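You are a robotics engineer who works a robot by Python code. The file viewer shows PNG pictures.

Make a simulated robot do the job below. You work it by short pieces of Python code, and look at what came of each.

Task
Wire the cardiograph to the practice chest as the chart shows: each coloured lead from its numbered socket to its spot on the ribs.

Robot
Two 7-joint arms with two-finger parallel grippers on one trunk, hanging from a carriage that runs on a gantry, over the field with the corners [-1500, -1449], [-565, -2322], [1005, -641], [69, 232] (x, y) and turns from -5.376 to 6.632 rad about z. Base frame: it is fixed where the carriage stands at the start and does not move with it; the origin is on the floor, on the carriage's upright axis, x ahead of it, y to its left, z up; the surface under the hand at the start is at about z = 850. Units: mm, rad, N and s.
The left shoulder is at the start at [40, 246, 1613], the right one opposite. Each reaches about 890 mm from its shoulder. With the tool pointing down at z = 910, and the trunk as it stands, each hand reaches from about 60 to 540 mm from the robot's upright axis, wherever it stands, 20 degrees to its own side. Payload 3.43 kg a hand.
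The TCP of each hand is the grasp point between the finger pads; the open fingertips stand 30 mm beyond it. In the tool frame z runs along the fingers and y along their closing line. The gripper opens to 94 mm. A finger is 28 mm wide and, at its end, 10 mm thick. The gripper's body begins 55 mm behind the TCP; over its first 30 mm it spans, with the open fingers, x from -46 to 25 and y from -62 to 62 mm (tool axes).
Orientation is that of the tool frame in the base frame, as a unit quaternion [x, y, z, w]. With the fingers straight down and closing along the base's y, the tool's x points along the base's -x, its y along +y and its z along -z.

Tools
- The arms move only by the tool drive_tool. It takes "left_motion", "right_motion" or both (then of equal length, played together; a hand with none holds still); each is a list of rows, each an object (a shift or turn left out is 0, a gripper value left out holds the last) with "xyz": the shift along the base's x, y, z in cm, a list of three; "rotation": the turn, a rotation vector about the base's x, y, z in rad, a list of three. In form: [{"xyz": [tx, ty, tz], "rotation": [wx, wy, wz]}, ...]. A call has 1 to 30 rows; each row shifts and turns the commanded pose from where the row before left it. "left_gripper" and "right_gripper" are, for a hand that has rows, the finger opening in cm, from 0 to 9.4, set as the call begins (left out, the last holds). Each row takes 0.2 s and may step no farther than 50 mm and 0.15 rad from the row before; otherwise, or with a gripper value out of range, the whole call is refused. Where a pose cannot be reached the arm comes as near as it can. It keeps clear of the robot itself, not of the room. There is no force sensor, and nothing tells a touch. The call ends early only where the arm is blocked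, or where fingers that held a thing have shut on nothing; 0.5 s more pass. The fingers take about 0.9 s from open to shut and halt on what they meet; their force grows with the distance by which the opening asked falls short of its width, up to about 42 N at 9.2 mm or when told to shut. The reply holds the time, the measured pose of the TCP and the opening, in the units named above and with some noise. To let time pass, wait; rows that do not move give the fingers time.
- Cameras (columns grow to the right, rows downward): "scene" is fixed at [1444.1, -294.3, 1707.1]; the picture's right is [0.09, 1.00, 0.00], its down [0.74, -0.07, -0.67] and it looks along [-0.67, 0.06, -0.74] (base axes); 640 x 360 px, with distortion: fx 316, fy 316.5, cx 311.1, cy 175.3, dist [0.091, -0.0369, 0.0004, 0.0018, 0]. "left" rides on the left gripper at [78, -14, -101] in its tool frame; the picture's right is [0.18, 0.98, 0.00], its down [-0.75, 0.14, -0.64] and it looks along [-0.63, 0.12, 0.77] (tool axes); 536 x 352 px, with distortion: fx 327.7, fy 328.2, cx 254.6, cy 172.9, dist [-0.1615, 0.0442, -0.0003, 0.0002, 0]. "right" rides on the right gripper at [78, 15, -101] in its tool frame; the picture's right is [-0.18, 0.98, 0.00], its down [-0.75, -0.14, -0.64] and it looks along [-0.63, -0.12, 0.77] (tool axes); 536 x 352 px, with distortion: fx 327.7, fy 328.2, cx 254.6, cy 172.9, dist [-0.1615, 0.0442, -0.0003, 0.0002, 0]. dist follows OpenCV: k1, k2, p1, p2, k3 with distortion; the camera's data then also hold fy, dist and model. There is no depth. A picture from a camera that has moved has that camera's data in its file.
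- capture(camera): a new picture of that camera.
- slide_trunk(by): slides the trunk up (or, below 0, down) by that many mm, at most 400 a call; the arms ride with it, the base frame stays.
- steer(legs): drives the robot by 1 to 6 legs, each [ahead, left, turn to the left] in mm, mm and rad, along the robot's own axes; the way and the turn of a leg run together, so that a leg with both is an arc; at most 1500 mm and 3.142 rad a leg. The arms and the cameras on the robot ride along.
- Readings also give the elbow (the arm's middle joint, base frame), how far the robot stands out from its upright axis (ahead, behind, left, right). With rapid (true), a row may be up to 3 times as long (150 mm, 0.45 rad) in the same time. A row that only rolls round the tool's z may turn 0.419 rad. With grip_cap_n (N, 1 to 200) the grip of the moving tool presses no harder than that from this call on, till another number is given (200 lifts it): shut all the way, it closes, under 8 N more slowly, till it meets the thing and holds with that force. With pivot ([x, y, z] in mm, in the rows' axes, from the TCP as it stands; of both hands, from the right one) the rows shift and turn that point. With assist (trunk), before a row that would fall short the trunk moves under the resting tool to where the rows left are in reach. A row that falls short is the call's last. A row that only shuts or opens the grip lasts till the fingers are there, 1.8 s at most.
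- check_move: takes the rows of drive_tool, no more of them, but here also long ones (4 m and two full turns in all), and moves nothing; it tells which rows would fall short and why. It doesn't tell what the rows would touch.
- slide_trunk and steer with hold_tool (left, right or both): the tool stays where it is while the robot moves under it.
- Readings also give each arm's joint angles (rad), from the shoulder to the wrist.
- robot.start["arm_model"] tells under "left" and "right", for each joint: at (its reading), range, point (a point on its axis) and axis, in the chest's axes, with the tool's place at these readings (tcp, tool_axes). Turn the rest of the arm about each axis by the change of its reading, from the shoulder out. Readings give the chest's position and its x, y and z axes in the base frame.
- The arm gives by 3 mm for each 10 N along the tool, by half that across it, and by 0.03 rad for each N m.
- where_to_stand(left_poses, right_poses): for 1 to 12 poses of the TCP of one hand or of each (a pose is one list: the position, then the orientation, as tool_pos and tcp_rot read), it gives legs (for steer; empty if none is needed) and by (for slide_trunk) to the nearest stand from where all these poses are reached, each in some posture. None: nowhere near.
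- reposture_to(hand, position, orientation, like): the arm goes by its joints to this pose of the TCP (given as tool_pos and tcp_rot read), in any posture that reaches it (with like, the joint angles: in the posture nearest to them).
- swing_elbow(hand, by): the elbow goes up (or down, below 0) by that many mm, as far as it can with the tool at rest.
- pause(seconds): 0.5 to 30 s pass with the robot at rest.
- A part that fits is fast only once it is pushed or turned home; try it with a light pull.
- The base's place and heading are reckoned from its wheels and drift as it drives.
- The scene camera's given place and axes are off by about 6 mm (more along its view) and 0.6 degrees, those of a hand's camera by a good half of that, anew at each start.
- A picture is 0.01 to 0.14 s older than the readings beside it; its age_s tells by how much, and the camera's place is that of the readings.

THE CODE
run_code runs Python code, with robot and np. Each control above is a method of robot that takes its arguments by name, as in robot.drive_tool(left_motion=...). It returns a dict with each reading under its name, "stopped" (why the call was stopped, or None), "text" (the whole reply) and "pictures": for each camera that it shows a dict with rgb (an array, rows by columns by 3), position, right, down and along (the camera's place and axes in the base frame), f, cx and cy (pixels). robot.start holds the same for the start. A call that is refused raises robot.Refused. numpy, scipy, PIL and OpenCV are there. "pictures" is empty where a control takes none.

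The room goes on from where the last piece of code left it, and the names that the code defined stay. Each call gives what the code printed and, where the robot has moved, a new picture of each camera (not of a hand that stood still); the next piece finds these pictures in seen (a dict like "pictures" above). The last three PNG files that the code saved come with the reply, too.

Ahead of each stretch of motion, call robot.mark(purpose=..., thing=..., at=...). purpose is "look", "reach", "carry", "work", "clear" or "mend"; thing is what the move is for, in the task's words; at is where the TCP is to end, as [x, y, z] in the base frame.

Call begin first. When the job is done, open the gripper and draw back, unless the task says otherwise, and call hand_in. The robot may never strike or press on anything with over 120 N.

Request:
begin()

```text
The code runs in /workdir/runs/start0.
time_s: 0.0
left_tool_pos: [515.4, 44.8, 1249.7]
left_tcp_rot: [0.001, 1.0, 0.0, 0.0]
left_width: 93.9
left_joint angles: [0.4, -0.222, -0.267, 1.538, -0.227, -1.995, 0.543]
left_elbow: [196.6, 164.9, 1322.1]
right_tool_pos: [252.3, -196.6, 1180.4]
right_tcp_rot: [0.001, 1.0, 0.0, -0.001]
right_width: 94.2
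right_joint angles: [-0.49, 0.127, -0.215, 2.354, 0.031, -1.848, 0.218]
right_elbow: [-93.7, -281.0, 1298.1]
trunk travel left (down, up): [-766.0, 15.0]
robot x, y, heading: [1.5, 1.8, -0.006]
stands out: [569.0, 163.0, 315.0, 343.0]
chest position: [0.6, 1.1, 1613.2]
chest axes: [[1.0, 0.0, 0.0], [0.0, 1.0, 0.0], [0.0, 0.0, 1.0]]
at 0 s; pictures: scene, right, left
```

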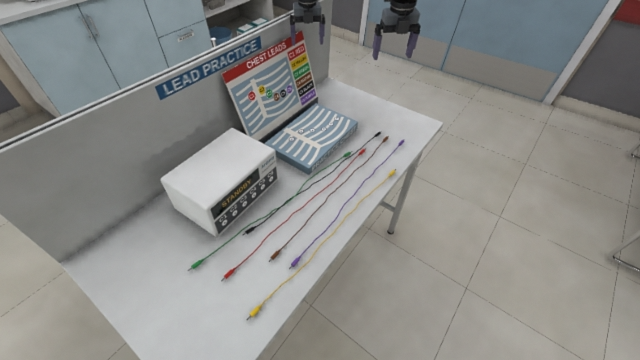

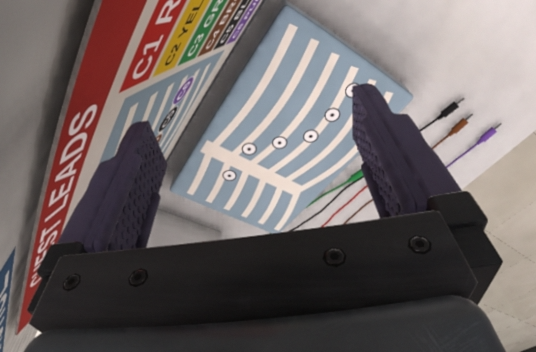

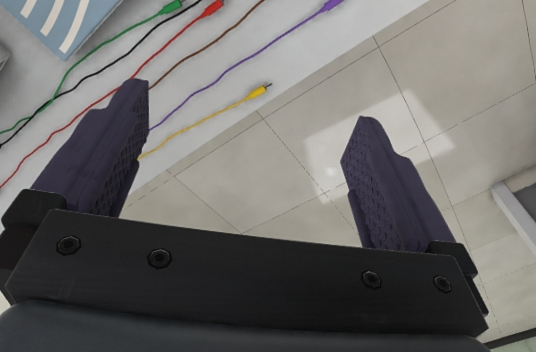

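```python
import cv2, json
from PIL import Image
print(robot.start.keys())
print(robot.start['text'])
for k,v in robot.start['pictures'].items():
    print(k,{a:b for a,b in v.items() if a!='rgb'})
print(robot.start['arm_model'])
def up(rgb,box,s,name):
    x0,y0,x1,y1=box
    im=cv2.resize(rgb[y0:y1,x0:x1],None,fx=s,fy=s,interpolation=cv2.INTER_CUBIC)
    Image.fromarray(im).save(name)
sc=robot.start['pictures']['scene']['rgb']
up(sc,(200,20,400,190),6,'a.png')
up(sc,(150,110,420,330),5,'b.png')
up(robot.start['pictures']['right']['rgb'],(0,0,536,352),2.5,'c.png')
```

```text
dict_keys(['stopped', 'text', 'time_s', 'left_tool_pos', 'left_tcp_rot', 'left_width', 'left_joint angles', 'left_elbow', 'right_tool_pos', 'right_tcp_rot', 'right_width', 'right_joint angles', 'right_elbow', 'trunk travel left (down, up)', 'robot x, y, heading', 'stands out', 'chest position', 'chest axes', 'pictures', 'arm_model'])
time_s: 0.0
left_tool_pos: [515.4, 44.8, 1249.7]
left_tcp_rot: [0.001, 1.0, 0.0, 0.0]
left_width: 93.9
left_joint angles: [0.4, -0.222, -0.267, 1.538, -0.227, -1.995, 0.543]
left_elbow: [196.6, 164.9, 1322.1]
right_tool_pos: [252.3, -196.6, 1180.4]
right_tcp_rot: [0.001, 1.0, 0.0, -0.001]
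right_width: 94.2
right_joint angles: [-0.49, 0.127, -0.215, 2.354, 0.031, -1.848, 0.218]
right_elbow: [-93.7, -281.0, 1298.1]
trunk travel left (down, up): [-766.0, 15.0]
robot x, y, heading: [1.5, 1.8, -0.006]
stands out: [569.0, 163.0, 315.0, 343.0]
chest position: [0.6, 1.1, 1613.2]
chest axes: [[1.0, 0.0, 0.0], [0.0, 1.0, 0.0], [0.0, 0.0, 1.0]]
scene {'position': array([1444.1, -294.3, 1707.1]), 'right': array([0.0901, 0.9959, 0.    ]), 'down': array([ 0.7366, -0.0666, -0.6731]), 'along': array([-0.6703,  0.0606, -0.7396]), 'f': 316.0, 'cx': 311.1, 'cy': 175.3, 'fy': 316.5, 'dist': array([ 0.091 , -0.0369,  0.0004,  0.0018,  0.    ]), 'model': 'radial', 'age_s': 0.027}
right {'position': array([ 175.9, -182.1, 1281.3]), 'right': array([ 0.1851,  0.9827, -0.002 ]), 'down': array([ 0.7539, -0.1407,  0.6418]), 'along': array([ 0.6304, -0.1204, -0.7669]), 'f': 327.7, 'cx': 254.6, 'cy': 172.9, 'fy': 328.2, 'dist': array([-0.1615,  0.0442, -0.0003,  0.0002,  0.    ]), 'model': 'radial', 'age_s': 0.035}
left {'position': array([ 438.5,   30.6, 1350.4]), 'right': array([-1.840e-01,  9.829e-01, -6.000e-04]), 'down': array([0.753 , 0.1413, 0.6427]), 'along': array([ 0.6318,  0.1177, -0.7662]), 'f': 327.7, 'cx': 254.6, 'cy': 172.9, 'fy': 328.2, 'dist': array([-0.1615,  0.0442, -0.0003,  0.0002,  0.    ]), 'model': 'radial', 'age_s': 0.04}
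{'left': {'at': [0.40055, -0.22253, -0.26773, 1.53851, -0.22777, -1.99439, 0.54245], 'range': [[-1.15192, 2.96706], [-0.40143, 2.56563], [-2.56563, 2.56563], [0.03491, 2.51327], [-1.46608, 1.46608], [-2.00713, 2.00713], [-3.00197, 3.00197]], 'point': [[40.0, 173.2, 0.0], [40.0, 246.2, 0.0], [78.7, 223.8, -91.3], [195.9, 163.4, -290.8], [455.2, 81.7, -206.0], [516.2, 44.9, -173.9], [516.2, 44.9, -228.9]], 'axis': [[0.0, -1.0, 0.0], [0.9208, 0.0, 0.3899], [-0.3803, 0.2206, 0.8982], [-0.3265, -0.9406, 0.0928], [-0.3521, 0.2122, 0.9116], [-0.5161, -0.8565, 0.0], [-0.0001, 0.0, 1.0]], 'slides': [False, False, False, False, False, False, False], 'tcp': [516.2, 44.9, -363.9], 'tool_axes': [[-1.0, -0.0001, -0.0001], [-0.0001, 1.0, 0.0], [0.0001, 0.0, -1.0]]}, 'right': {'at': [-0.49096, 0.12706, -0.21502, 2.35427, 0.03142, -1.84848, 0.21886], 'range': [[-1.15192, 2.96706], [-0.40143, 2.56563], [-2.56563, 2.56563], [0.03491, 2.51327], [-1.46608, 1.46608], [-2.00713, 2.00713], [-3.00197, 3.00197]], 'point': [[40.0, -173.2, 0.0], [40.0, -246.2, 0.0], [-7.5, -259.1, -88.9], [-91.9, -282.5, -311.5], [180.1, -212.9, -264.0], [253.5, -196.6, -242.6], [253.5, -196.6, -297.6]], 'axis': [[0.0, -1.0, 0.0], [-0.8818, 0.0, 0.4715], [-0.4677, -0.1268, -0.8747], [0.2465, -0.9691, 0.0086], [0.2676, 0.0595, -0.9617], [0.2172, -0.9761, 0.0], [0.0, 0.0, -1.0]], 'slides': [False, False, False, False, False, False, False], 'tcp': [253.5, -196.6, -432.6], 'tool_axes': [[-1.0, -0.0001, 0.0], [-0.0001, 1.0, 0.0], [0.0, 0.0, -1.0]]}}
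at 0 s; pictures: a.png, b.png, c.png
```

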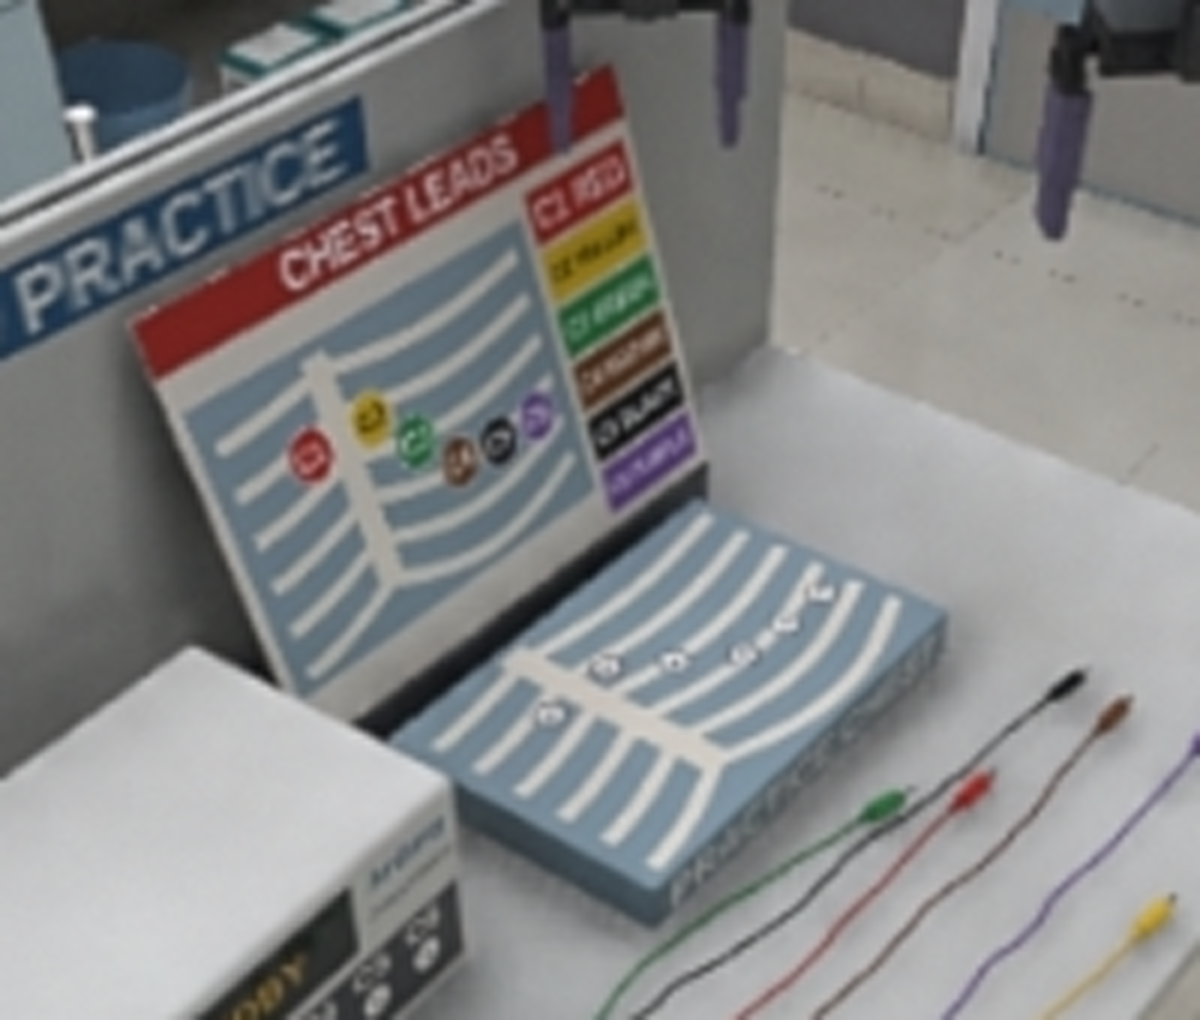

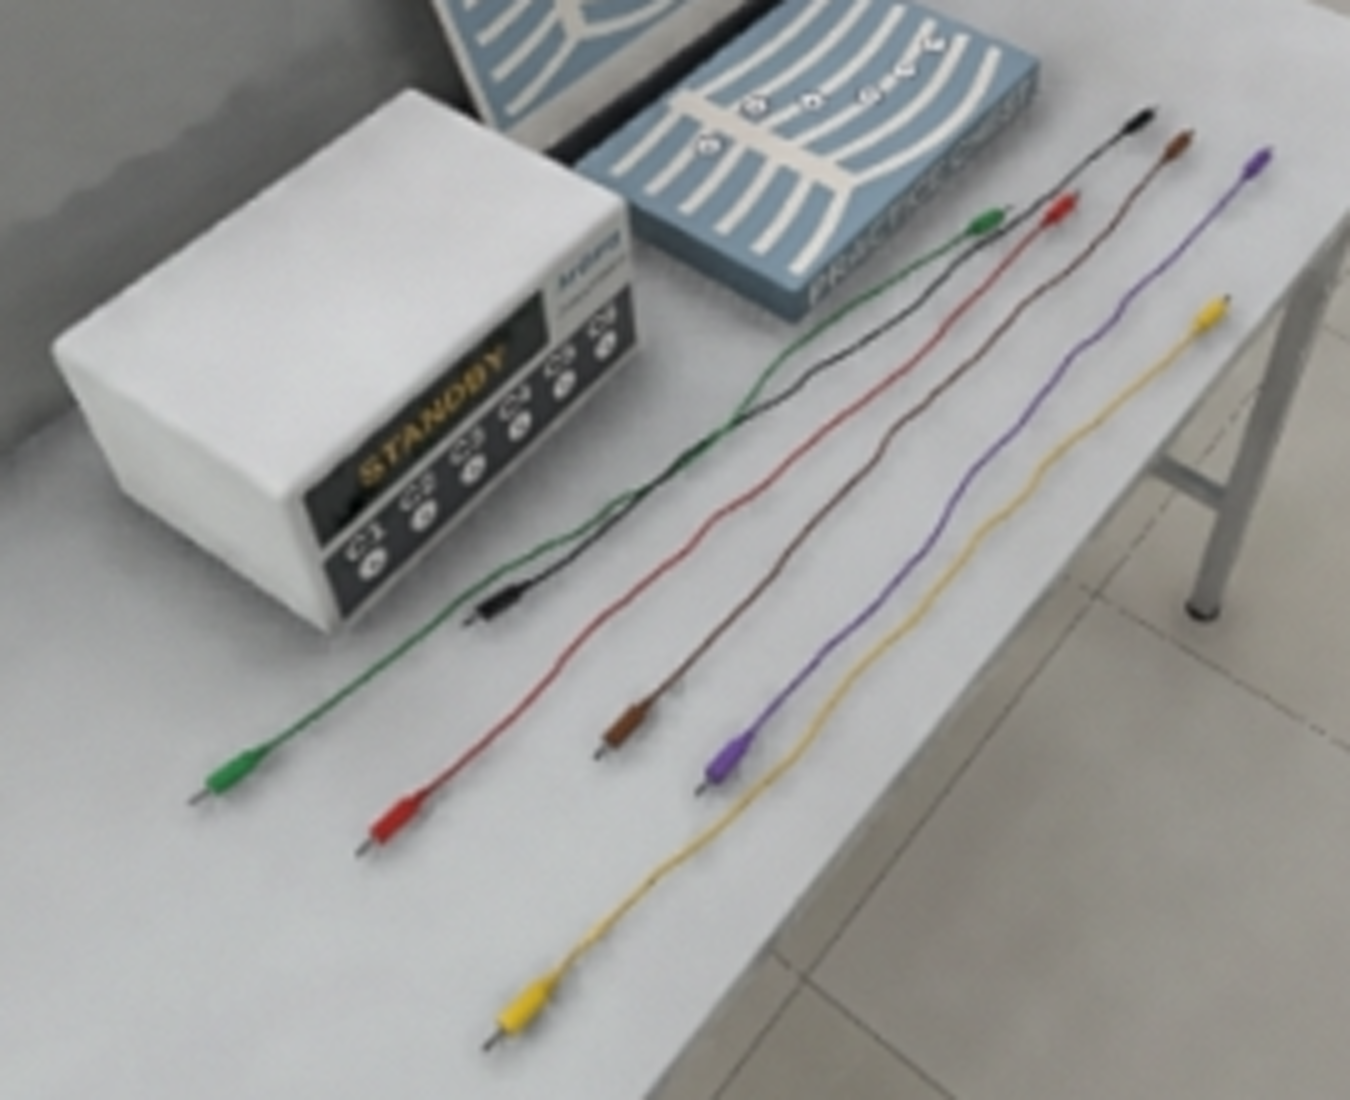

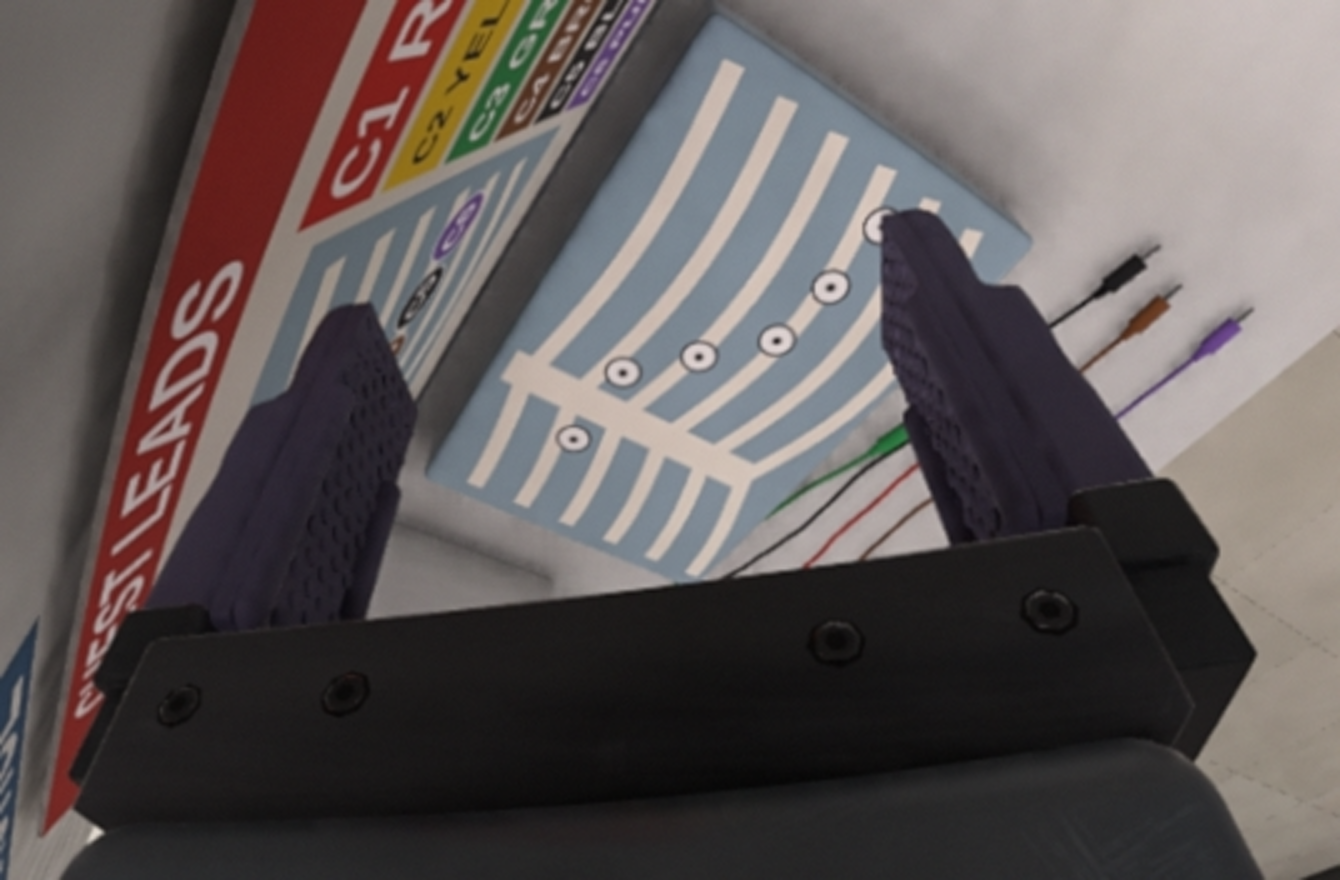

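```python
from scipy.spatial.transform import Rotation as Rot
np.set_printoptions(precision=2,suppress=True,linewidth=160)
def K(c): return np.array([[c['f'],0,c['cx']],[0,c.get('fy',c['f']),c['cy']],[0,0,1.]])
def CR(c): return np.stack([c['right'],c['down'],c['along']],1)
def ray(c,uv):
    p=cv2.undistortPointsIter(np.array([[uv]],float),K(c),np.array(c['dist'],float),None,None,(3,100,1e-9))[0,0]
    d=CR(c)@np.array([p[0],p[1],1]); return np.array(c['position'],float),d/np.linalg.norm(d)
def onz(c,uv,z):
    o,d=ray(c,uv); return o+d*(z-o[2])/d[2]
def proj(c,P):
    P=np.atleast_2d(np.array(P,float)); q=(P-c['position'])@CR(c)
    return cv2.projectPoints(q,np.zeros(3),np.zeros(3),K(c),np.array(c['dist'],float))[0][:,0]
def tri(obs):
    A=np.zeros((3,3));b=np.zeros(3);rs=[ray(c,uv) for c,uv in obs]
    for o,d in rs:
        M=np.eye(3)-np.outer(d,d);A+=M;b+=M@o
    P=np.linalg.solve(A,b)
    return P,[round(float(np.linalg.norm(np.cross(P-o,d))),1) for o,d in rs]
S0=robot.start['pictures']['scene'];R0=robot.start['pictures']['right'];L0=robot.start['pictures']['left']
def avg(cam,n=8):
    ps=[robot.capture(camera=cam)['pictures'][cam] for i in range(n)]
    c=dict(ps[-1]); c['rgb']=np.clip(np.mean([p['rgb'].astype(float) for p in ps],0)+.5,0,255).astype(np.uint8)
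    for k in ['position','right','down','along']: c[k]=np.mean([p[k] for p in ps],0)
    return c
S0=avg('scene',12);R0=avg('right',6);L0=avg('left',6)
def zoom(c,box,s,name,step=10,pts=None,gain=1):
    x0,y0,x1,y1=[int(v) for v in box];rgb=c['rgb'] if isinstance(c,dict) else c
    x0=max(x0,0);y0=max(y0,0)
    im=cv2.resize(rgb[y0:y1,x0:x1],None,fx=s,fy=s,interpolation=cv2.INTER_CUBIC)
    if gain!=1: im=(255*(im/255.)**(1/gain)).astype(np.uint8)
    im=np.ascontiguousarray(im)
    for x in range((x0//step+1)*step,x1,step):
        X=int((x-x0+.5)*s);cv2.line(im,(X,0),(X,8),(255,255,0),1);cv2.putText(im,str(x),(X-12,20),0,.4,(255,0,0),1)
    for y in range((y0//step+1)*step,y1,step):
        Y=int((y-y0+.5)*s);cv2.line(im,(0,Y),(8,Y),(255,255,0),1);cv2.putText(im,str(y),(10,Y+4),0,.4,(255,0,0),1)
    if pts is not None:
        for p in pts: cv2.drawMarker(im,(int((p[0]-x0+.5)*s),int((p[1]-y0+.5)*s)),(0,255,255),cv2.MARKER_CROSS,9,1)
    Image.fromarray(im).save(name)
sa=lambda x,y:(200+x/6-.5,20+y/6-.5)
sb=lambda x,y:(150+x/5-.5,110+y/5-.5)
rc=lambda x,y:(x/2.5-.5,y/2.5-.5)
for a,b in [((551,715),(574,438)),((606,665),(623,372)),((674,660),(699,356)),((744,655),(777,341)),((786,624),(831,287)),((820,592),(883,226)),((946,608),(1030,238)),((700,502),(718,10)),((388,742),(428,472)),((1066,686),(1125,273)),((1114,714),(1148,315))]:
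    print(tri([(S0,sa(*a)),(R0,rc(*b))]))
print('yellow',tri([(S0,sb(1210,316)),(L0,(257,93))]))
print('purple',tri([(S0,sb(1257,163)),(R0,rc(1220,338))]))
for n,p in dict(g1=(230,775),k1=(500,603),r1=(393,820),b1=(625,727),p1=(728,760),y1=(524,1008),g2=(987,222),k2=(1138,123),r2=(1059,210),b2=(1178,146),p2=(1257,163),y2=(1210,316)).items():
    print(n,onz(S0,sb(*p),856))
for p in [(330,632),(645,345),(128,497),(795,322)]: print(onz(S0,sb(*p),850))
for p in [(443,123),(257,358),(62,263),(141,358),(329,77)]: print('table',onz(S0,p,850))
zoom(S0,(200,140,290,245),12,'a.png')
zoom(S0,(220,30,330,145),10,'b.png')
zoom(L0,(0,0,350,200),4,'c.png',20)
```

```text
(array([ 498.31, -285.86,  884.47]), [0.9, 0.9])
(array([ 452.67, -245.79,  885.76]), [1.8, 1.8])
(array([ 450.17, -199.81,  884.78]), [1.7, 1.7])
(array([ 448.35, -152.9 ,  884.15]), [0.9, 0.9])
(array([ 417.78, -120.16,  883.95]), [1.1, 1.1])
(array([384.85, -91.3 , 884.09]), [1.7, 1.7])
(array([406.69,  -6.98, 880.71]), [0.8, 0.8])
(array([ 263.42, -163.4 ,  878.32]), [1.7, 1.7])
(array([ 512.22, -391.42,  881.15]), [1.7, 1.7])
(array([458.73,  71.22, 848.72]), [1.8, 1.8])
(array([492.86,  94.41, 849.93]), [0.1, 0.1])
yellow (array([679.37,  75.83, 847.95]), [3.9, 3.9])
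purple (array([520.09, 151.56, 849.92]), [0.4, 0.4])
g1 [ 986.   -585.37  856.  ]
k1 [ 886.04 -437.64  856.  ]
r1 [1022.81 -490.76  856.  ]
b1 [ 978.47 -360.66  856.  ]
p1 [1004.93 -301.35  856.  ]
y1 [1131.77 -413.92  856.  ]
g2 [573.8  -76.46 856.  ]
k2 [469.79  65.57 856.  ]
r2 [565.69 -18.6  856.  ]
b2 [500.83  90.98 856.  ]
p2 [526.95 147.91 856.  ]
y2 [686.36  68.32 856.  ]
[ 892.88 -541.96  850.  ]
[ 672.26 -343.41  850.  ]
[ 775.83 -684.92  850.  ]
[ 659.52 -232.98  850.  ]
table [420.01 357.88 850.  ]
table [1236.05 -404.31  850.  ]
table [ 937.72 -959.05  850.  ]
table [1207.06 -674.12  850.  ]
table [  7.57 -73.9  850.  ]
at 0 s; pictures: a.png, b.png, c.png
```

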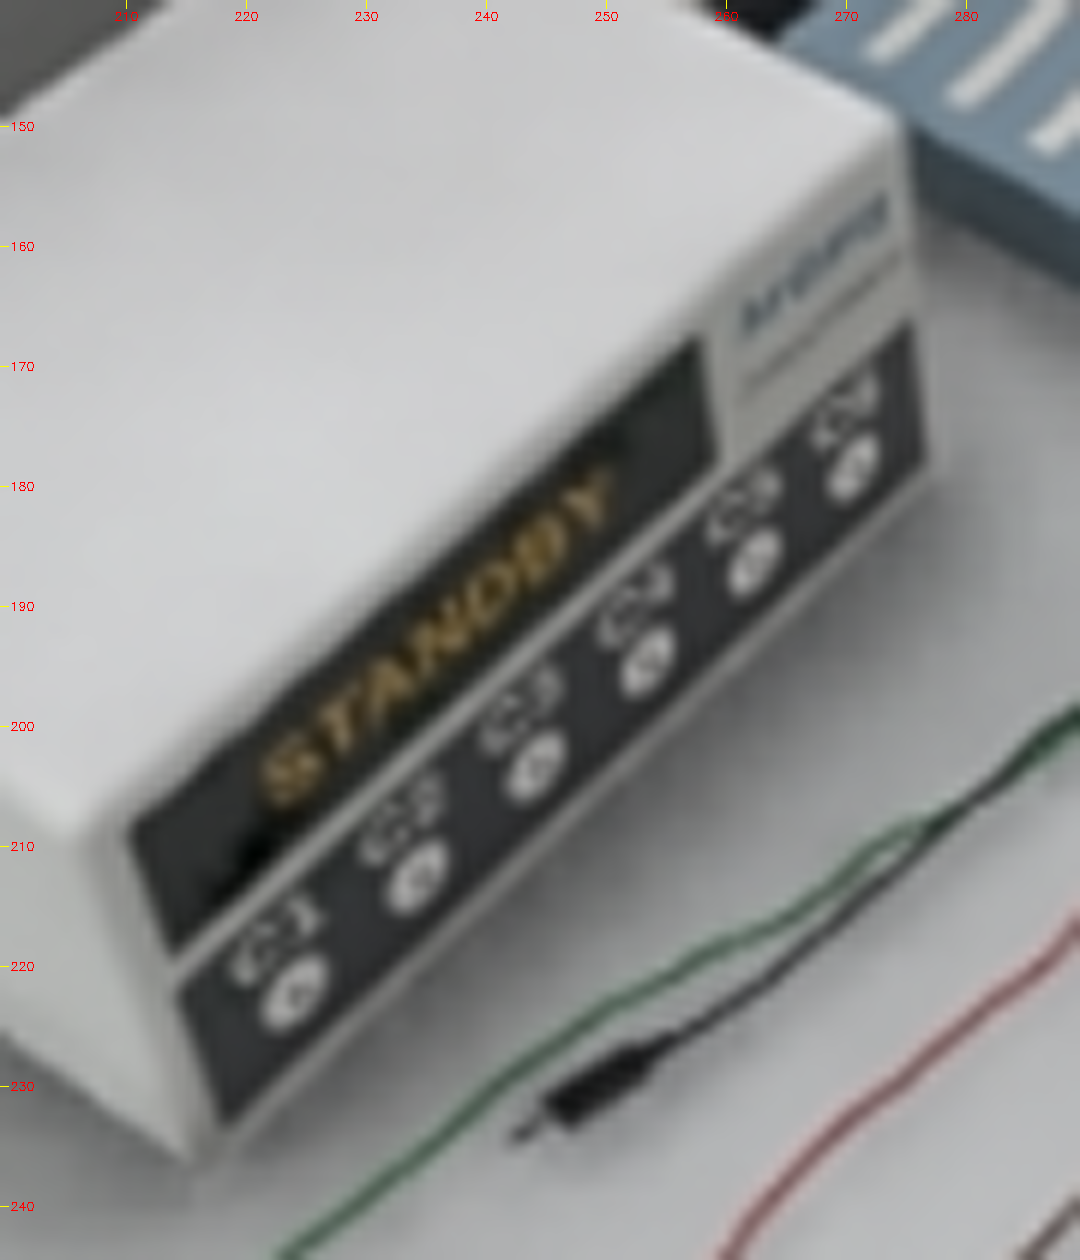

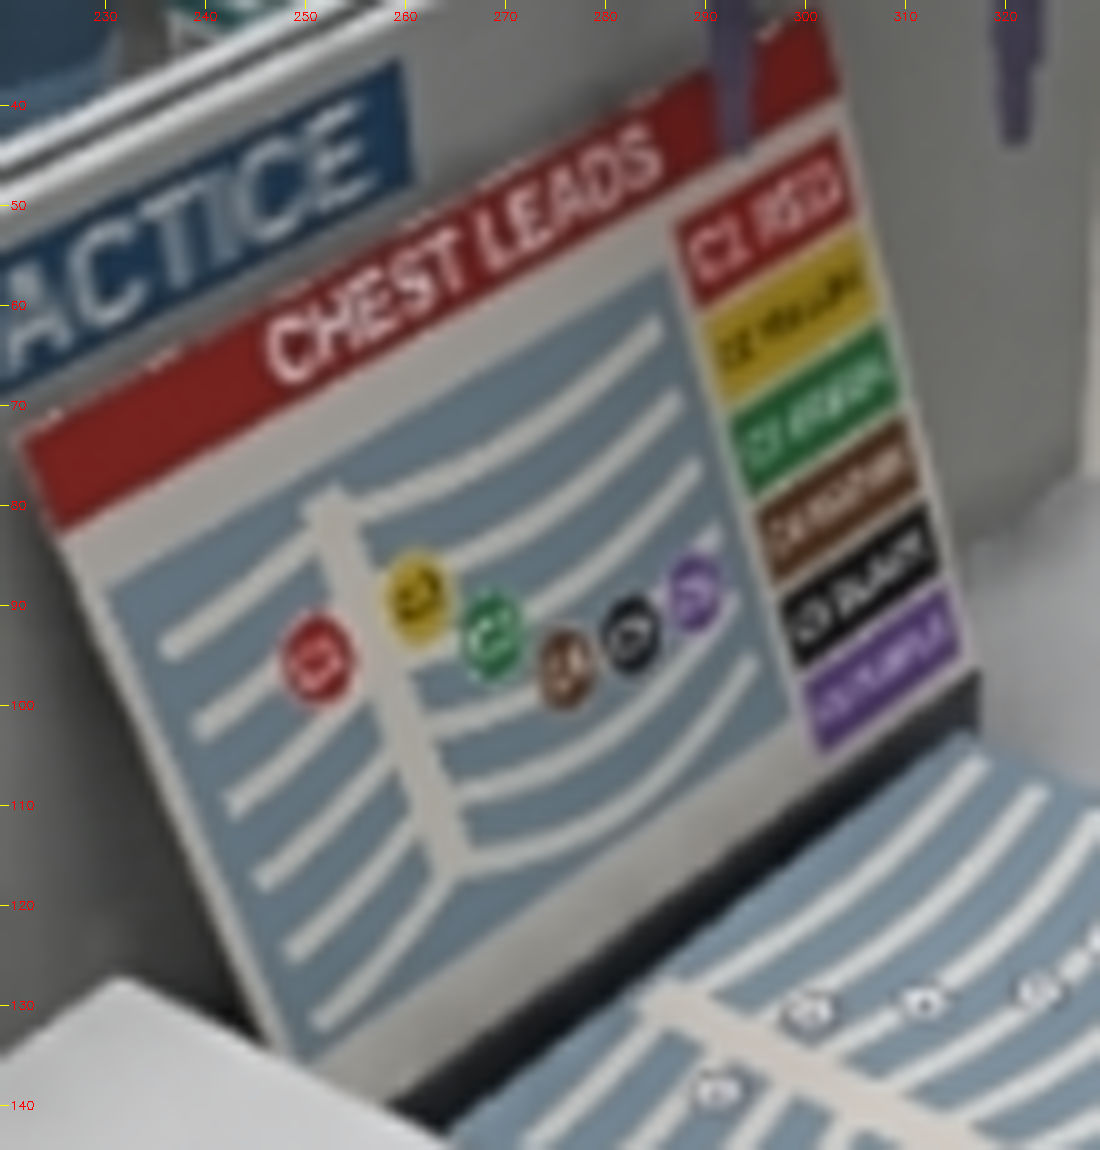

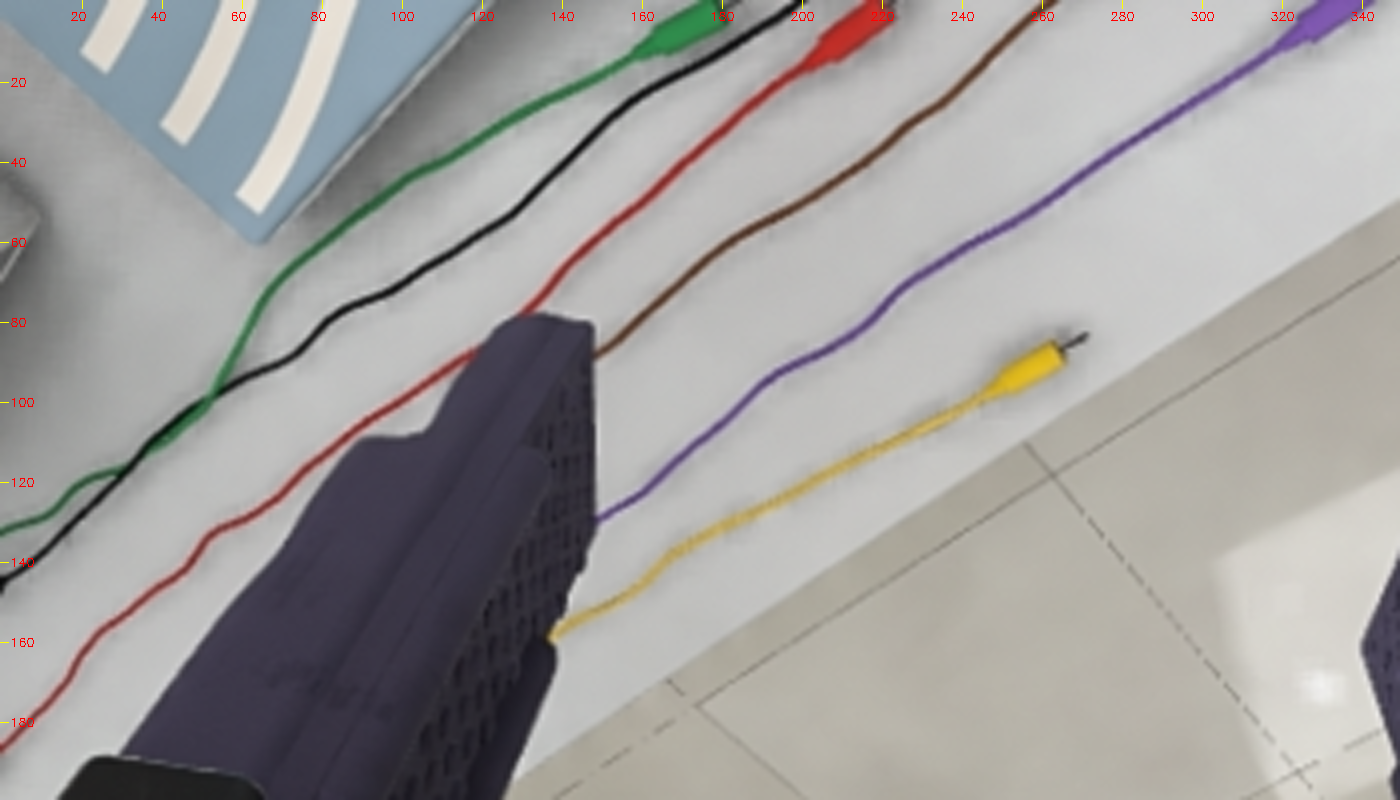

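```python
U=np.array([69-1005,232+641,0.]);U/=np.linalg.norm(U);Z=np.array([0,0,1.]);V=np.cross(Z,U)
print(U,V)
TB=np.stack([U,V,Z],1)
def uv(P): return np.array(P)@TB
def W(u,v,z): return TB@np.array([u,v,z],float)
def onv(c,px,v):
    o,d=ray(c,px); return o+d*(v-o@V)/(d@V)
for p in [(443,123),(257,358),(62,263),(141,358),(329,77)]: print('table',uv(onz(S0,p,845)))
for p in [(0,146),(100,100),(200,56),(280,18)]: print('part top',uv(onv(S0,p,62)))
for p in [(216,236.5),(277.5,180),(175,209)]: print('cardio base',uv(onz(S0,p,845)))
for p in [(206,209),(274.5,150)]: print('cardio top',uv(onv(S0,p,-207)))
socpx=[(224,222.2),(234.2,212.5),(244.2,203.4),(253.4,194.6),(262.3,186.3),(270.6,178.4)]
for p in socpx: print('soc',uv(onv(S0,p,-207)))
print('chart foot',uv(onz(S0,(317.5,103),845)))
for v in (0,20,40,60): print('chart top',v,uv(onv(S0,(221,72),v)),uv(onv(S0,(301.5,30),v)))
# finger outline in tool frame
def toolcam(c,pos,q):
    R=Rot.from_quat(q).as_matrix();d=dict(c);d['position']=R.T@(c['position']-np.array(pos))
    for k in ['right','down','along']: d[k]=R.T@c[k]
    return d
Lt=toolcam(L0,robot.start['left_tool_pos'],robot.start['left_tcp_rot'])
Rt=toolcam(R0,robot.start['right_tool_pos'],robot.start['right_tcp_rot'])
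print(Lt['position'],Rt['position'])
zoom(L0,(20,65,170,230),6,'a.png',10,gain=2)
zoom(L0,(325,100,475,265),6,'b.png',10,gain=2)
zoom(S0,(280,0,440,70),8,'c.png',10,gain=1.5)
r=robot.capture(camera='left');print(r['text'])
```

```text
[-0.73  0.68  0.  ] [-0.68 -0.73  0.  ]
table [ -56.09 -546.9   845.  ]
table [-1179.23  -546.1    845.  ]
table [-1340.36    66.6    845.  ]
table [-1343.01  -327.76   845.  ]
table [-48.94  53.65 845.  ]
part top [-1252.38    62.    1234.21]
part top [-1039.58    62.    1234.89]
part top [-734.68   62.   1228.93]
part top [-371.01   62.   1225.61]
cardio base [-1021.72  -212.31   845.  ]
cardio base [-730.43 -206.12  845.  ]
cardio base [-1033.67   -24.05   845.  ]
cardio top [-1015.96  -207.     977.77]
cardio top [-728.7  -207.    992.97]
soc [-978.85 -207.    867.92]
soc [-935.37 -207.    871.51]
soc [-891.12 -207.    873.34]
soc [-848.12 -207.    877.01]
soc [-804.92 -207.    879.71]
soc [-762.85 -207.    883.04]
chart foot [-262.19  -34.52  845.  ]
chart top 0 [-717.93   -0.   1191.85] [-324.97   -0.   1184.57]
chart top 20 [-703.93   20.   1178.46] [-300.76   20.   1170.99]
chart top 40 [-689.92   40.   1165.07] [-276.55   40.   1157.42]
chart top 60 [-675.92   60.   1151.69] [-252.34   60.   1143.84]
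[  76.87  -14.35 -100.7 ] [  76.63   14.35 -100.75]
taken
at 0 s; pictures: a.png, b.png, c.png
```

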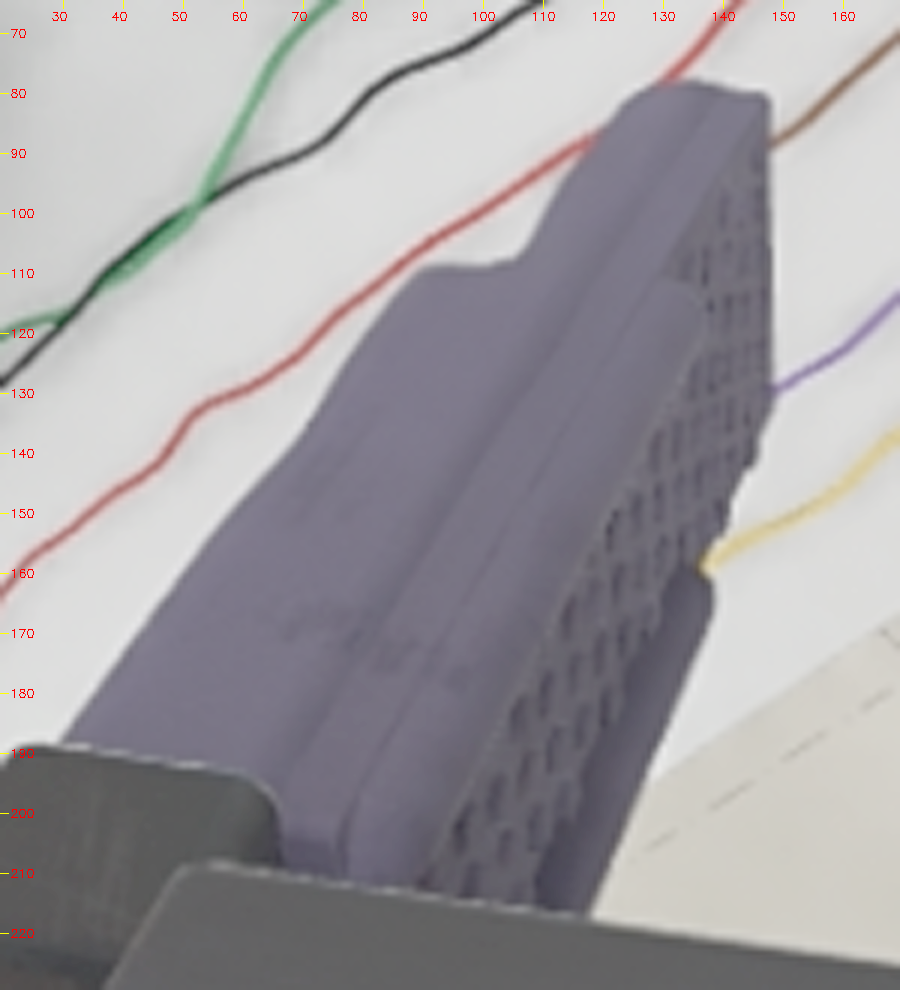

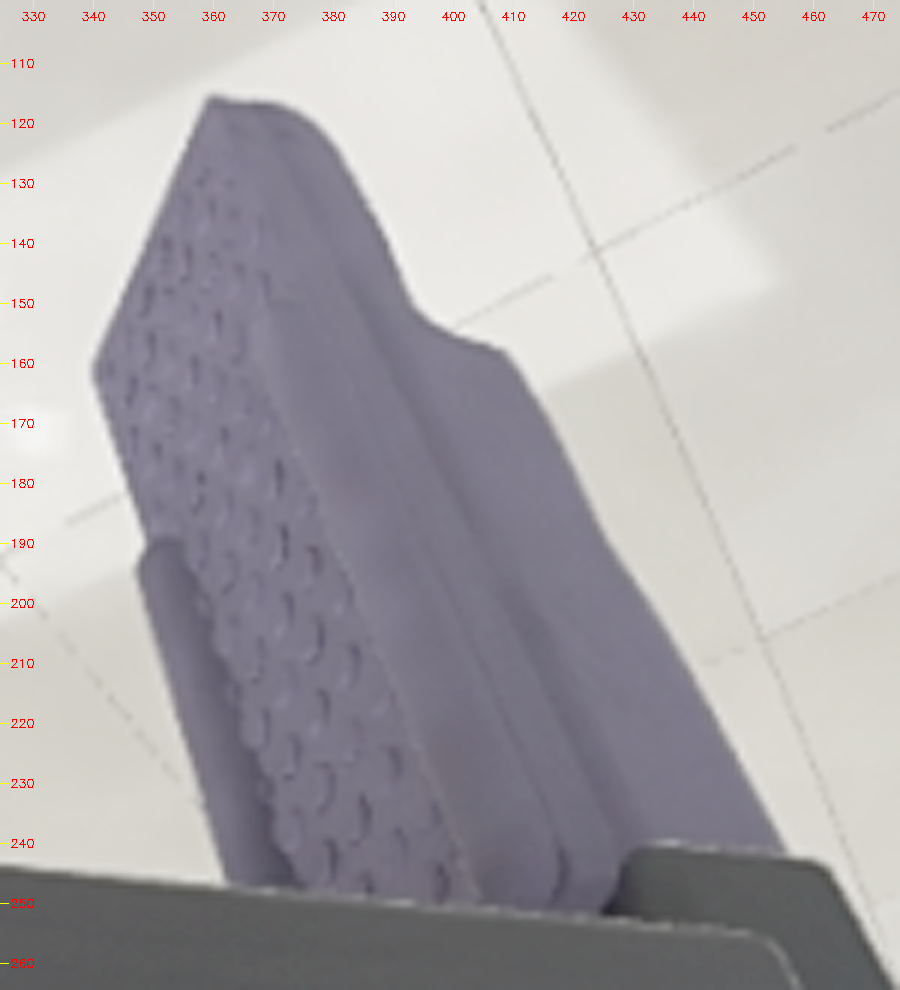

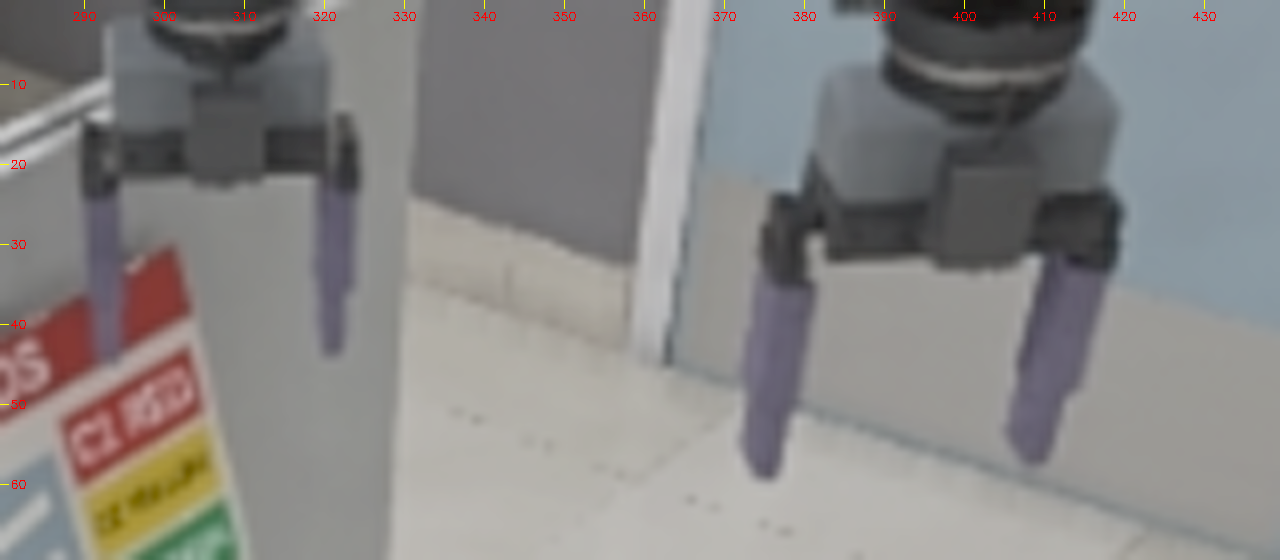

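```python
def ony(c,px,y):
    o,d=ray(c,px); return o+d*(y-o[1])/d[1]
for p in [(147.5,80.5),(148.5,130),(137,158),(138.5,165),(118,216),(137,116),(92,210),(130,110)]: print('L-',p,ony(Lt,p,-47))
for p in [(359.5,115.5),(340,161),(349,189),(347.5,194),(362,246),(369,150),(405,250)]: print('L+',p,ony(Lt,p,47))
for p in [rc(370,303),rc(416,405)]: print('R-',p,ony(Rt,p,-47))
for p in [rc(885,212),rc(881,325)]: print('R+',p,ony(Rt,p,47))
AM=robot.start['arm_model']
def fk(h,q):
    m=AM[h];R=np.eye(3);t=np.zeros(3);pts=[];axs=[]
    for i in range(7):
        p=np.array(m['point'][i]);a=np.array(m['axis'][i]);a=a/np.linalg.norm(a)
        pts.append(R@p+t);axs.append(R@a)
        Ri=cv2.Rodrigues(a*(q[i]-m['at'][i]))[0]
        t=t+R@(p-Ri@p);R=R@Ri
    return R@np.array(m['tcp'])+t,R@np.array(m['tool_axes']).T,np.array(pts),np.array(axs)
for h in AM:
    p,R,pts,axs=fk(h,np.zeros(7));print(h,p,R,pts,axs,sep='\n')
```

```text
L- (147.5, 80.5) [ 15.63 -47.    21.91]
L- (148.5, 130) [ -9.25 -47.    23.07]
L- (137, 158) [-10.66 -47.     4.06]
L- (138.5, 165) [-15.68 -47.     5.64]
L- (118, 216) [-16.5  -47.   -22.81]
L- (137, 116) [  8.01 -47.     6.37]
L- (92, 210) [  5.44 -47.   -40.36]
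L- (130, 110) [ 15.19 -47.    -1.63]
L+ (359.5, 115.5) [12.34 47.   29.64]
L+ (340, 161) [-14.5   47.    29.36]
L+ (349, 189) [-14.44  47.     8.39]
L+ (347.5, 194) [-16.84  47.     7.54]
L+ (362, 246) [-17.46  47.   -21.85]
L+ (369, 150) [ 8.46 47.    7.88]
L+ (405, 250) [  5.51  47.   -40.97]
R- (147.5, 120.7) [ 11.85 -47.    24.81]
R- (165.9, 161.5) [-12.21 -47.    25.23]
R+ (353.5, 84.3) [ 6.66 47.   36.86]
R+ (351.9, 129.5) [-20.8   47.    40.96]
left
[  39.88  246.2  -889.93]
[[-1. -0. -0.]
 [-0.  1.  0.]
 [ 0.  0. -1.]]
[[  40.    173.2     0.  ]
 [  40.    246.2     0.  ]
 [  40.04  246.24 -101.66]
 [  71.29  246.23 -338.74]
 [  39.94  246.19 -621.8 ]
 [  39.91  246.17 -699.93]
 [  39.9   246.17 -754.93]]
[[ 0. -1.  0.]
 [ 1.  0. -0.]
 [ 0. -0.  1.]
 [ 0. -1. -0.]
 [ 1.  0. -0.]
 [ 0. -1. -0.]
 [ 0. -0.  1.]]
right
[  39.92 -246.21 -889.98]
[[-1.  0. -0.]
 [ 0.  1.  0.]
 [ 0.  0. -1.]]
[[  40.   -173.2     0.  ]
 [  40.   -246.2     0.  ]
 [  40.02 -246.22 -101.62]
 [  71.28 -246.19 -338.78]
 [  39.99 -246.2  -621.81]
 [  39.95 -246.22 -699.98]
 [  39.94 -246.22 -754.98]]
[[ 0. -1.  0.]
 [-1.  0.  0.]
 [-0. -0. -1.]
 [-0. -1.  0.]
 [-1.  0.  0.]
 [-0. -1. -0.]
 [-0.  0. -1.]]
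at 0 s; pictures: none, as the robot has not moved
```

```python
for i in range(4):
    r=robot.capture(camera='right');c=r['pictures']['right'];print(list(r.keys()),c['position'],[float(x) for x in c['along']])
r=robot.check_move(right_motion=[{'xyz':[5,5,3]}]);print(r)
from scipy.optimize import least_squares
def grasp_R(a,th,upv=Z):
    a=a/np.linalg.norm(a);z=np.cos(th)*a-np.sin(th)*upv;x=np.sin(th)*a+np.cos(th)*upv
    return np.stack([x,np.cross(z,x),z],1)
def ik(h,p,R,q0,w=0.5,qn=None):
    lo,hi=np.array(AM[h]['range']).T
    qn=q0 if qn is None else qn
    def f(q):
        P,Rr,_,_=fk(h,q)
        return np.r_[P-p,300*Rot.from_matrix(Rr@R.T).as_rotvec(),w*(q-qn)*np.array([1,1,3,1,1,1,.3])]
    s=least_squares(f,np.clip(q0,lo+1e-3,hi-1e-3),bounds=(lo,hi));return s.x,np.linalg.norm(s.fun[:6])
CH=np.stack([-V,U,Z],1)
near=dict(g=(-1120,-245),k=(-946,-284),r=(-1082,-339),b=(-961,-404),p=(-940,-465),y=(-1110,-469))
far=dict(g=(-465,-332),k=(-287,-365),r=(-418,-369),b=(-296,-405),p=(-277,-465),y=(-445,-518))
chest=[(-559,-131),(-498,-129),(-465,-161),(-432,-194),(-387,-197),(-344,-196)]
th=np.radians(38)
def test(cp):
    def t(h,n,P,R,q7):
        tcp=P-R@np.array([-9,0,26.])
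        q,e=ik(h,CH.T@(tcp-cp),CH.T@R,np.array([-.3,.1,0,1.,0,-.5,q7]))
        el=uv(CH@fk(h,q)[2][3]+cp);print(h,n,q,round(e,1),el.round())
    for n,p in near.items(): t('right',n,W(*p,852),grasp_R(-U,th),-1.5)
    for u in(-985,-760): t('right',u,W(u,-228,875),grasp_R(V,th),0)
    for n,p in far.items(): t('left',n,W(*p,852),grasp_R(U,th),-1.5)
    for p in chest: t('left',p,W(*p,905),grasp_R(-Z,th,U),-1.5)
test(W(-690,-205,1553))
```

```text
['stopped', 'text', 'taken', 'pictures'] [ 175.9 -182.1 1281.3] [0.6304, -0.1204, -0.7669]
['stopped', 'text', 'taken', 'pictures'] [ 175.9 -182.1 1281.3] [0.6304, -0.1204, -0.7669]
['stopped', 'text', 'taken', 'pictures'] [ 175.9 -182.1 1281.3] [0.6304, -0.1204, -0.7669]
['stopped', 'text', 'taken', 'pictures'] [ 175.9 -182.1 1281.3] [0.6304, -0.1204, -0.7669]
{'stopped': None, 'text': "right hand would fall short: row 1 (row 1: the arm would meet the robot's body; short by 48.0 mm and 0.0 rad; the last pose is in reach with the trunk moved by -50.0 mm; with assist the robot looks for a place from which the rows are in reach)", 'right hand would fall short': "row 1 (row 1: the arm would meet the robot's body; short by 48.0 mm and 0.0 rad; the last pose is in reach with the trunk moved by -50.0 mm; with assist the robot looks for a place from which the rows are in reach)", 'pictures': {}}
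right g [-0.64 -0.13  0.03  1.34  1.06 -0.29 -2.22] 0.0 [-893.  -70. 1265.]
right k [-0.48 -0.4  -0.11  1.11  1.32 -0.09 -2.24] 0.0 [-801. -128. 1264.]
right r [-0.43 -0.21  0.03  1.26  1.16 -0.28 -2.38] 0.0 [-866. -135. 1239.]
right b [-0.19 -0.4  -0.01  0.98  1.33 -0.14 -2.36] 0.0 [-804. -216. 1241.]
right p [ 0.17 -0.02 -1.3   0.62  1.47 -1.45 -1.76] 0.1 [-899. -310. 1221.]
right y [-0.1  -0.13  0.02  1.01  1.2  -0.4  -2.42] 0.0 [-893. -244. 1216.]
right -985 [-0.5   0.06  0.04  1.48  0.12 -1.89 -0.18] 0.0 [-957. -111. 1241.]
right -760 [-0.43 -0.2  -0.15  1.33 -0.4  -1.86  0.61] 0.0 [-863. -134. 1240.]
left g [-0.32 -0.4  -0.2   0.94  1.43 -0.19 -2.2 ] 0.0 [-582. -175. 1250.]
left k [-0.37 -0.18  0.03  1.23  1.17 -0.32 -2.39] 0.0 [-505. -154. 1231.]
left r [ 0.08  0.21 -0.97  0.98 -1.47 -1.91  0.92] 0.0 [-398. -288. 1219.]
left b [-0.27 -0.19  0.02  1.15  1.2  -0.33 -2.42] 0.0 [-508. -188. 1224.]
left p [-0.11 -0.14  0.02  1.02  1.21 -0.39 -2.42] 0.0 [-491. -241. 1216.]
left y [ 0.35  0.18 -1.16  0.88 -0.68 -1.69  0.11] 0.0 [-412. -372. 1239.]
left (-559, -131) [-1.07  0.28 -0.04  1.7  -0.77 -0.29 -0.94] 0.0 [-350.   26. 1369.]
left (-498, -129) [-1.07  0.44 -0.02  1.67 -0.79 -0.15 -0.86] 0.0 [-301.   10. 1379.]
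left (-465, -161) [-1.02  0.53 -0.01  1.66 -0.83 -0.1  -0.76] 0.0 [-273.  -12. 1373.]
left (-432, -194) [-0.96  0.62 -0.    1.63 -0.87 -0.06 -0.68] 0.0 [-248.  -37. 1368.]
left (-387, -197) [-0.95  0.7   0.01  1.56 -0.89  0.05 -0.67] 0.0 [-225.  -54. 1377.]
left (-344, -196) [-0.93  0.77  0.02  1.47 -0.91  0.15 -0.69] 0.0 [-208.  -69. 1383.]
at 0 s; pictures: scene
```

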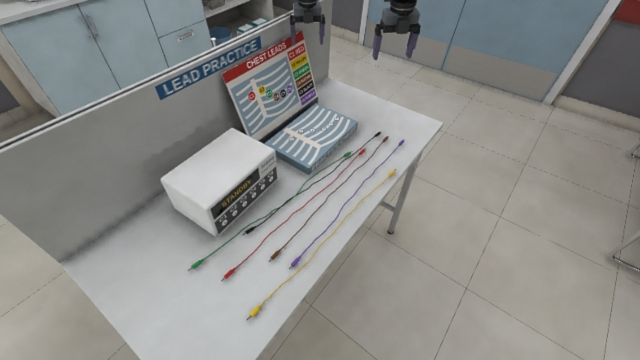

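```python
def Rz(a): return Rot.from_rotvec([0,0,a]).as_matrix()
def test2(h,psi,su,zc,va=-205):
    C=Rz(psi);sh=C@np.array([40,246*(1 if h=='left' else -1),0]);cp=W(su-sh@U,va,zc)
    print('---',h,psi,'axis',uv(cp),'shoulder',uv(cp+sh))
    def t(n,P,R,q7):
        tcp=P-R@np.array([-9,0,26.])
        q,e=ik(h,C.T@(tcp-cp),C.T@R,np.array([-.3,.1,0,1.,0,-.8,q7]))
        el=uv(C@fk(h,q)[2][3]+cp);print(n,q,round(e,1),el.round())
    if h=='right':
        for n in 'gkpy': t(n,W(*near[n],852),grasp_R(-U,th),-1.5)
        for u in(-985,-760): t(u,W(u,-228,875),grasp_R(V,th),0)
    else:
        for n in 'gkpy': t(n,W(*far[n],852),grasp_R(U,th),-1.5)
        for p in chest[::5]: t(p,W(*p,905),grasp_R(-Z,th,U),-1.)
test2('right',.82,-830,1590);test2('right',1.2,-840,1600);test2('right',1.5,-850,1613)
test2('left',.82,-540,1590);test2('left',.4,-520,1600);test2('left',0,-520,1613)
```

```text
--- right 0.82 axis [-583.99 -205.   1590.  ] shoulder [-830.   -244.95 1590.  ]
g [-0.54  0.12 -0.    1.08  0.9  -0.41 -1.94] 0.0 [-872.  -98. 1286.]
k [-0.44 -0.22 -0.01  1.05  1.15 -0.2  -2.17] 0.0 [-755. -132. 1278.]
p [ 0.04 -0.2  -0.03  0.64  1.22 -0.31 -2.19] 0.0 [-761. -291. 1260.]
y [-0.    0.1  -0.03  0.72  0.96 -0.49 -2.12] 0.0 [-862. -275. 1253.]
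-985 [-0.36  0.16  0.14  1.18  0.34 -1.75 -0.54] 0.0 [-888. -156. 1267.]
-760 [-0.41 -0.07 -0.07  1.28 -0.16 -1.78  0.25] 0.0 [-804. -138. 1268.]
--- right 1.2 axis [-626.36 -205.   1600.  ] shoulder [-840.   -333.35 1600.  ]
g [-0.67  0.02 -0.01  0.95  0.95 -0.49 -1.55] 0.0 [-917. -163. 1316.]
k [-0.47 -0.26 -0.01  0.91  1.25 -0.38 -1.81] 0.0 [-804. -188. 1295.]
p [-0.05  0.48 -0.95  1.11 -0.33 -1.57  0.03] 0.0 [-964. -386. 1287.]
y [-0.3   0.16 -0.02  0.88  0.98 -0.73 -1.79] 0.0 [-914. -287. 1271.]
-985 [-0.42  0.43 -0.    0.88 -1.41 -0.89  1.38] 0.0 [-1006.  -295.  1305.]
-760 [-0.52 -0.25  0.12  1.3   0.25 -1.65 -0.04] 0.0 [-816. -177. 1299.]
--- right 1.5 axis [-683.83 -205.   1613.  ] shoulder [-850.   -390.75 1613.  ]
g [-0.65 -0.11 -0.02  0.75  0.95 -0.54 -1.24] 0.0 [-933. -227. 1327.]
k [-0.39 -0.32 -0.02  0.68  1.26 -0.55 -1.48] 0.0 [-827. -250. 1304.]
p [-0.22  0.39 -0.71  1.08 -0.27 -1.56  0.1 ] 0.0 [-966. -424. 1295.]
y [-0.45  0.12 -0.02  0.89  0.94 -0.88 -1.47] 0.0 [-954. -324. 1296.]
-985 [-0.58  0.32  0.01  0.91 -1.24 -0.68  1.42] 0.0 [-1027.  -342.  1327.]
-760 [-0.36  0.01 -0.    0.97 -1.27 -1.02  1.68] 0.0 [-910. -323. 1285.]
--- left 0.82 axis [-785.99 -205.   1590.  ] shoulder [-540.   -245.05 1590.  ]
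g [ 0.11  0.42 -1.34  1.13 -0.72 -1.63  0.44] 0.0 [-429. -286. 1271.]
k [-0.29  0.05 -0.01  1.    1.01 -0.45 -2.14] 0.0 [-525. -177. 1257.]
p [-0.02  0.07 -0.03  0.75  1.   -0.48 -2.15] 0.0 [-519. -270. 1251.]
y [ 0.35 -0.19 -0.3   0.11  1.14 -0.52 -1.82] 0.0 [-614. -385. 1289.]
(-559, -131) [-0.96  0.44  0.    1.46 -0.85 -0.08 -0.93] 0.0 [-395.  -12. 1388.]
(-344, -196) [-0.59  0.74  0.04  0.86 -1.2   0.22 -1.08] 0.0 [-309. -133. 1366.]
--- left 0.4 axis [-728.28 -205.   1600.  ] shoulder [-520.   -341.88 1600.  ]
g [-0.33 -0.31 -0.02  0.81  1.34 -0.41 -1.84] 0.0 [-584. -232. 1284.]
k [-0.5   0.01 -0.    1.    1.08 -0.62 -1.76] 0.0 [-463. -221. 1287.]
p [-0.32  0.1  -0.01  0.91  1.05 -0.73 -1.81] 0.0 [-458. -287. 1270.]
y [ 0.02  0.42 -0.88  1.02 -0.29 -1.57 -0.07] 0.0 [-423. -414. 1282.]
(-559, -131) [-1.09  0.12 -0.01  1.33 -0.61  0.12 -0.99] 0.0 [-367. -100. 1416.]
(-344, -196) [-0.96  0.51  0.01  0.93 -0.8   0.54 -0.91] 0.0 [-277. -205. 1405.]
--- left 0 axis [-658.54 -205.   1613.  ] shoulder [-520.   -412.18 1613.  ]
g [-0.25 -0.34 -0.02  0.6   1.32 -0.7  -1.44] 0.0 [-562. -297. 1296.]
k [-0.57 -0.09 -0.02  0.9   1.04 -0.79 -1.36] 0.0 [-427. -284. 1312.]
p [-0.49  0.06 -0.03  0.92  0.97 -0.95 -1.38] 0.0 [-410. -337. 1300.]
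y [-0.22  0.35 -0.54  1.04 -0.24 -1.57  0.02] 0.0 [-418. -456. 1291.]
(-559, -131) [-1.05 -0.19 -0.02  1.13 -0.42  0.32 -0.98] 0.0 [-365. -180. 1419.]
(-344, -196) [-0.98  0.18 -0.04  0.75 -0.57  0.76 -0.85] 0.0 [-290. -277. 1402.]
at 0 s; pictures: none, as the robot has not moved
```

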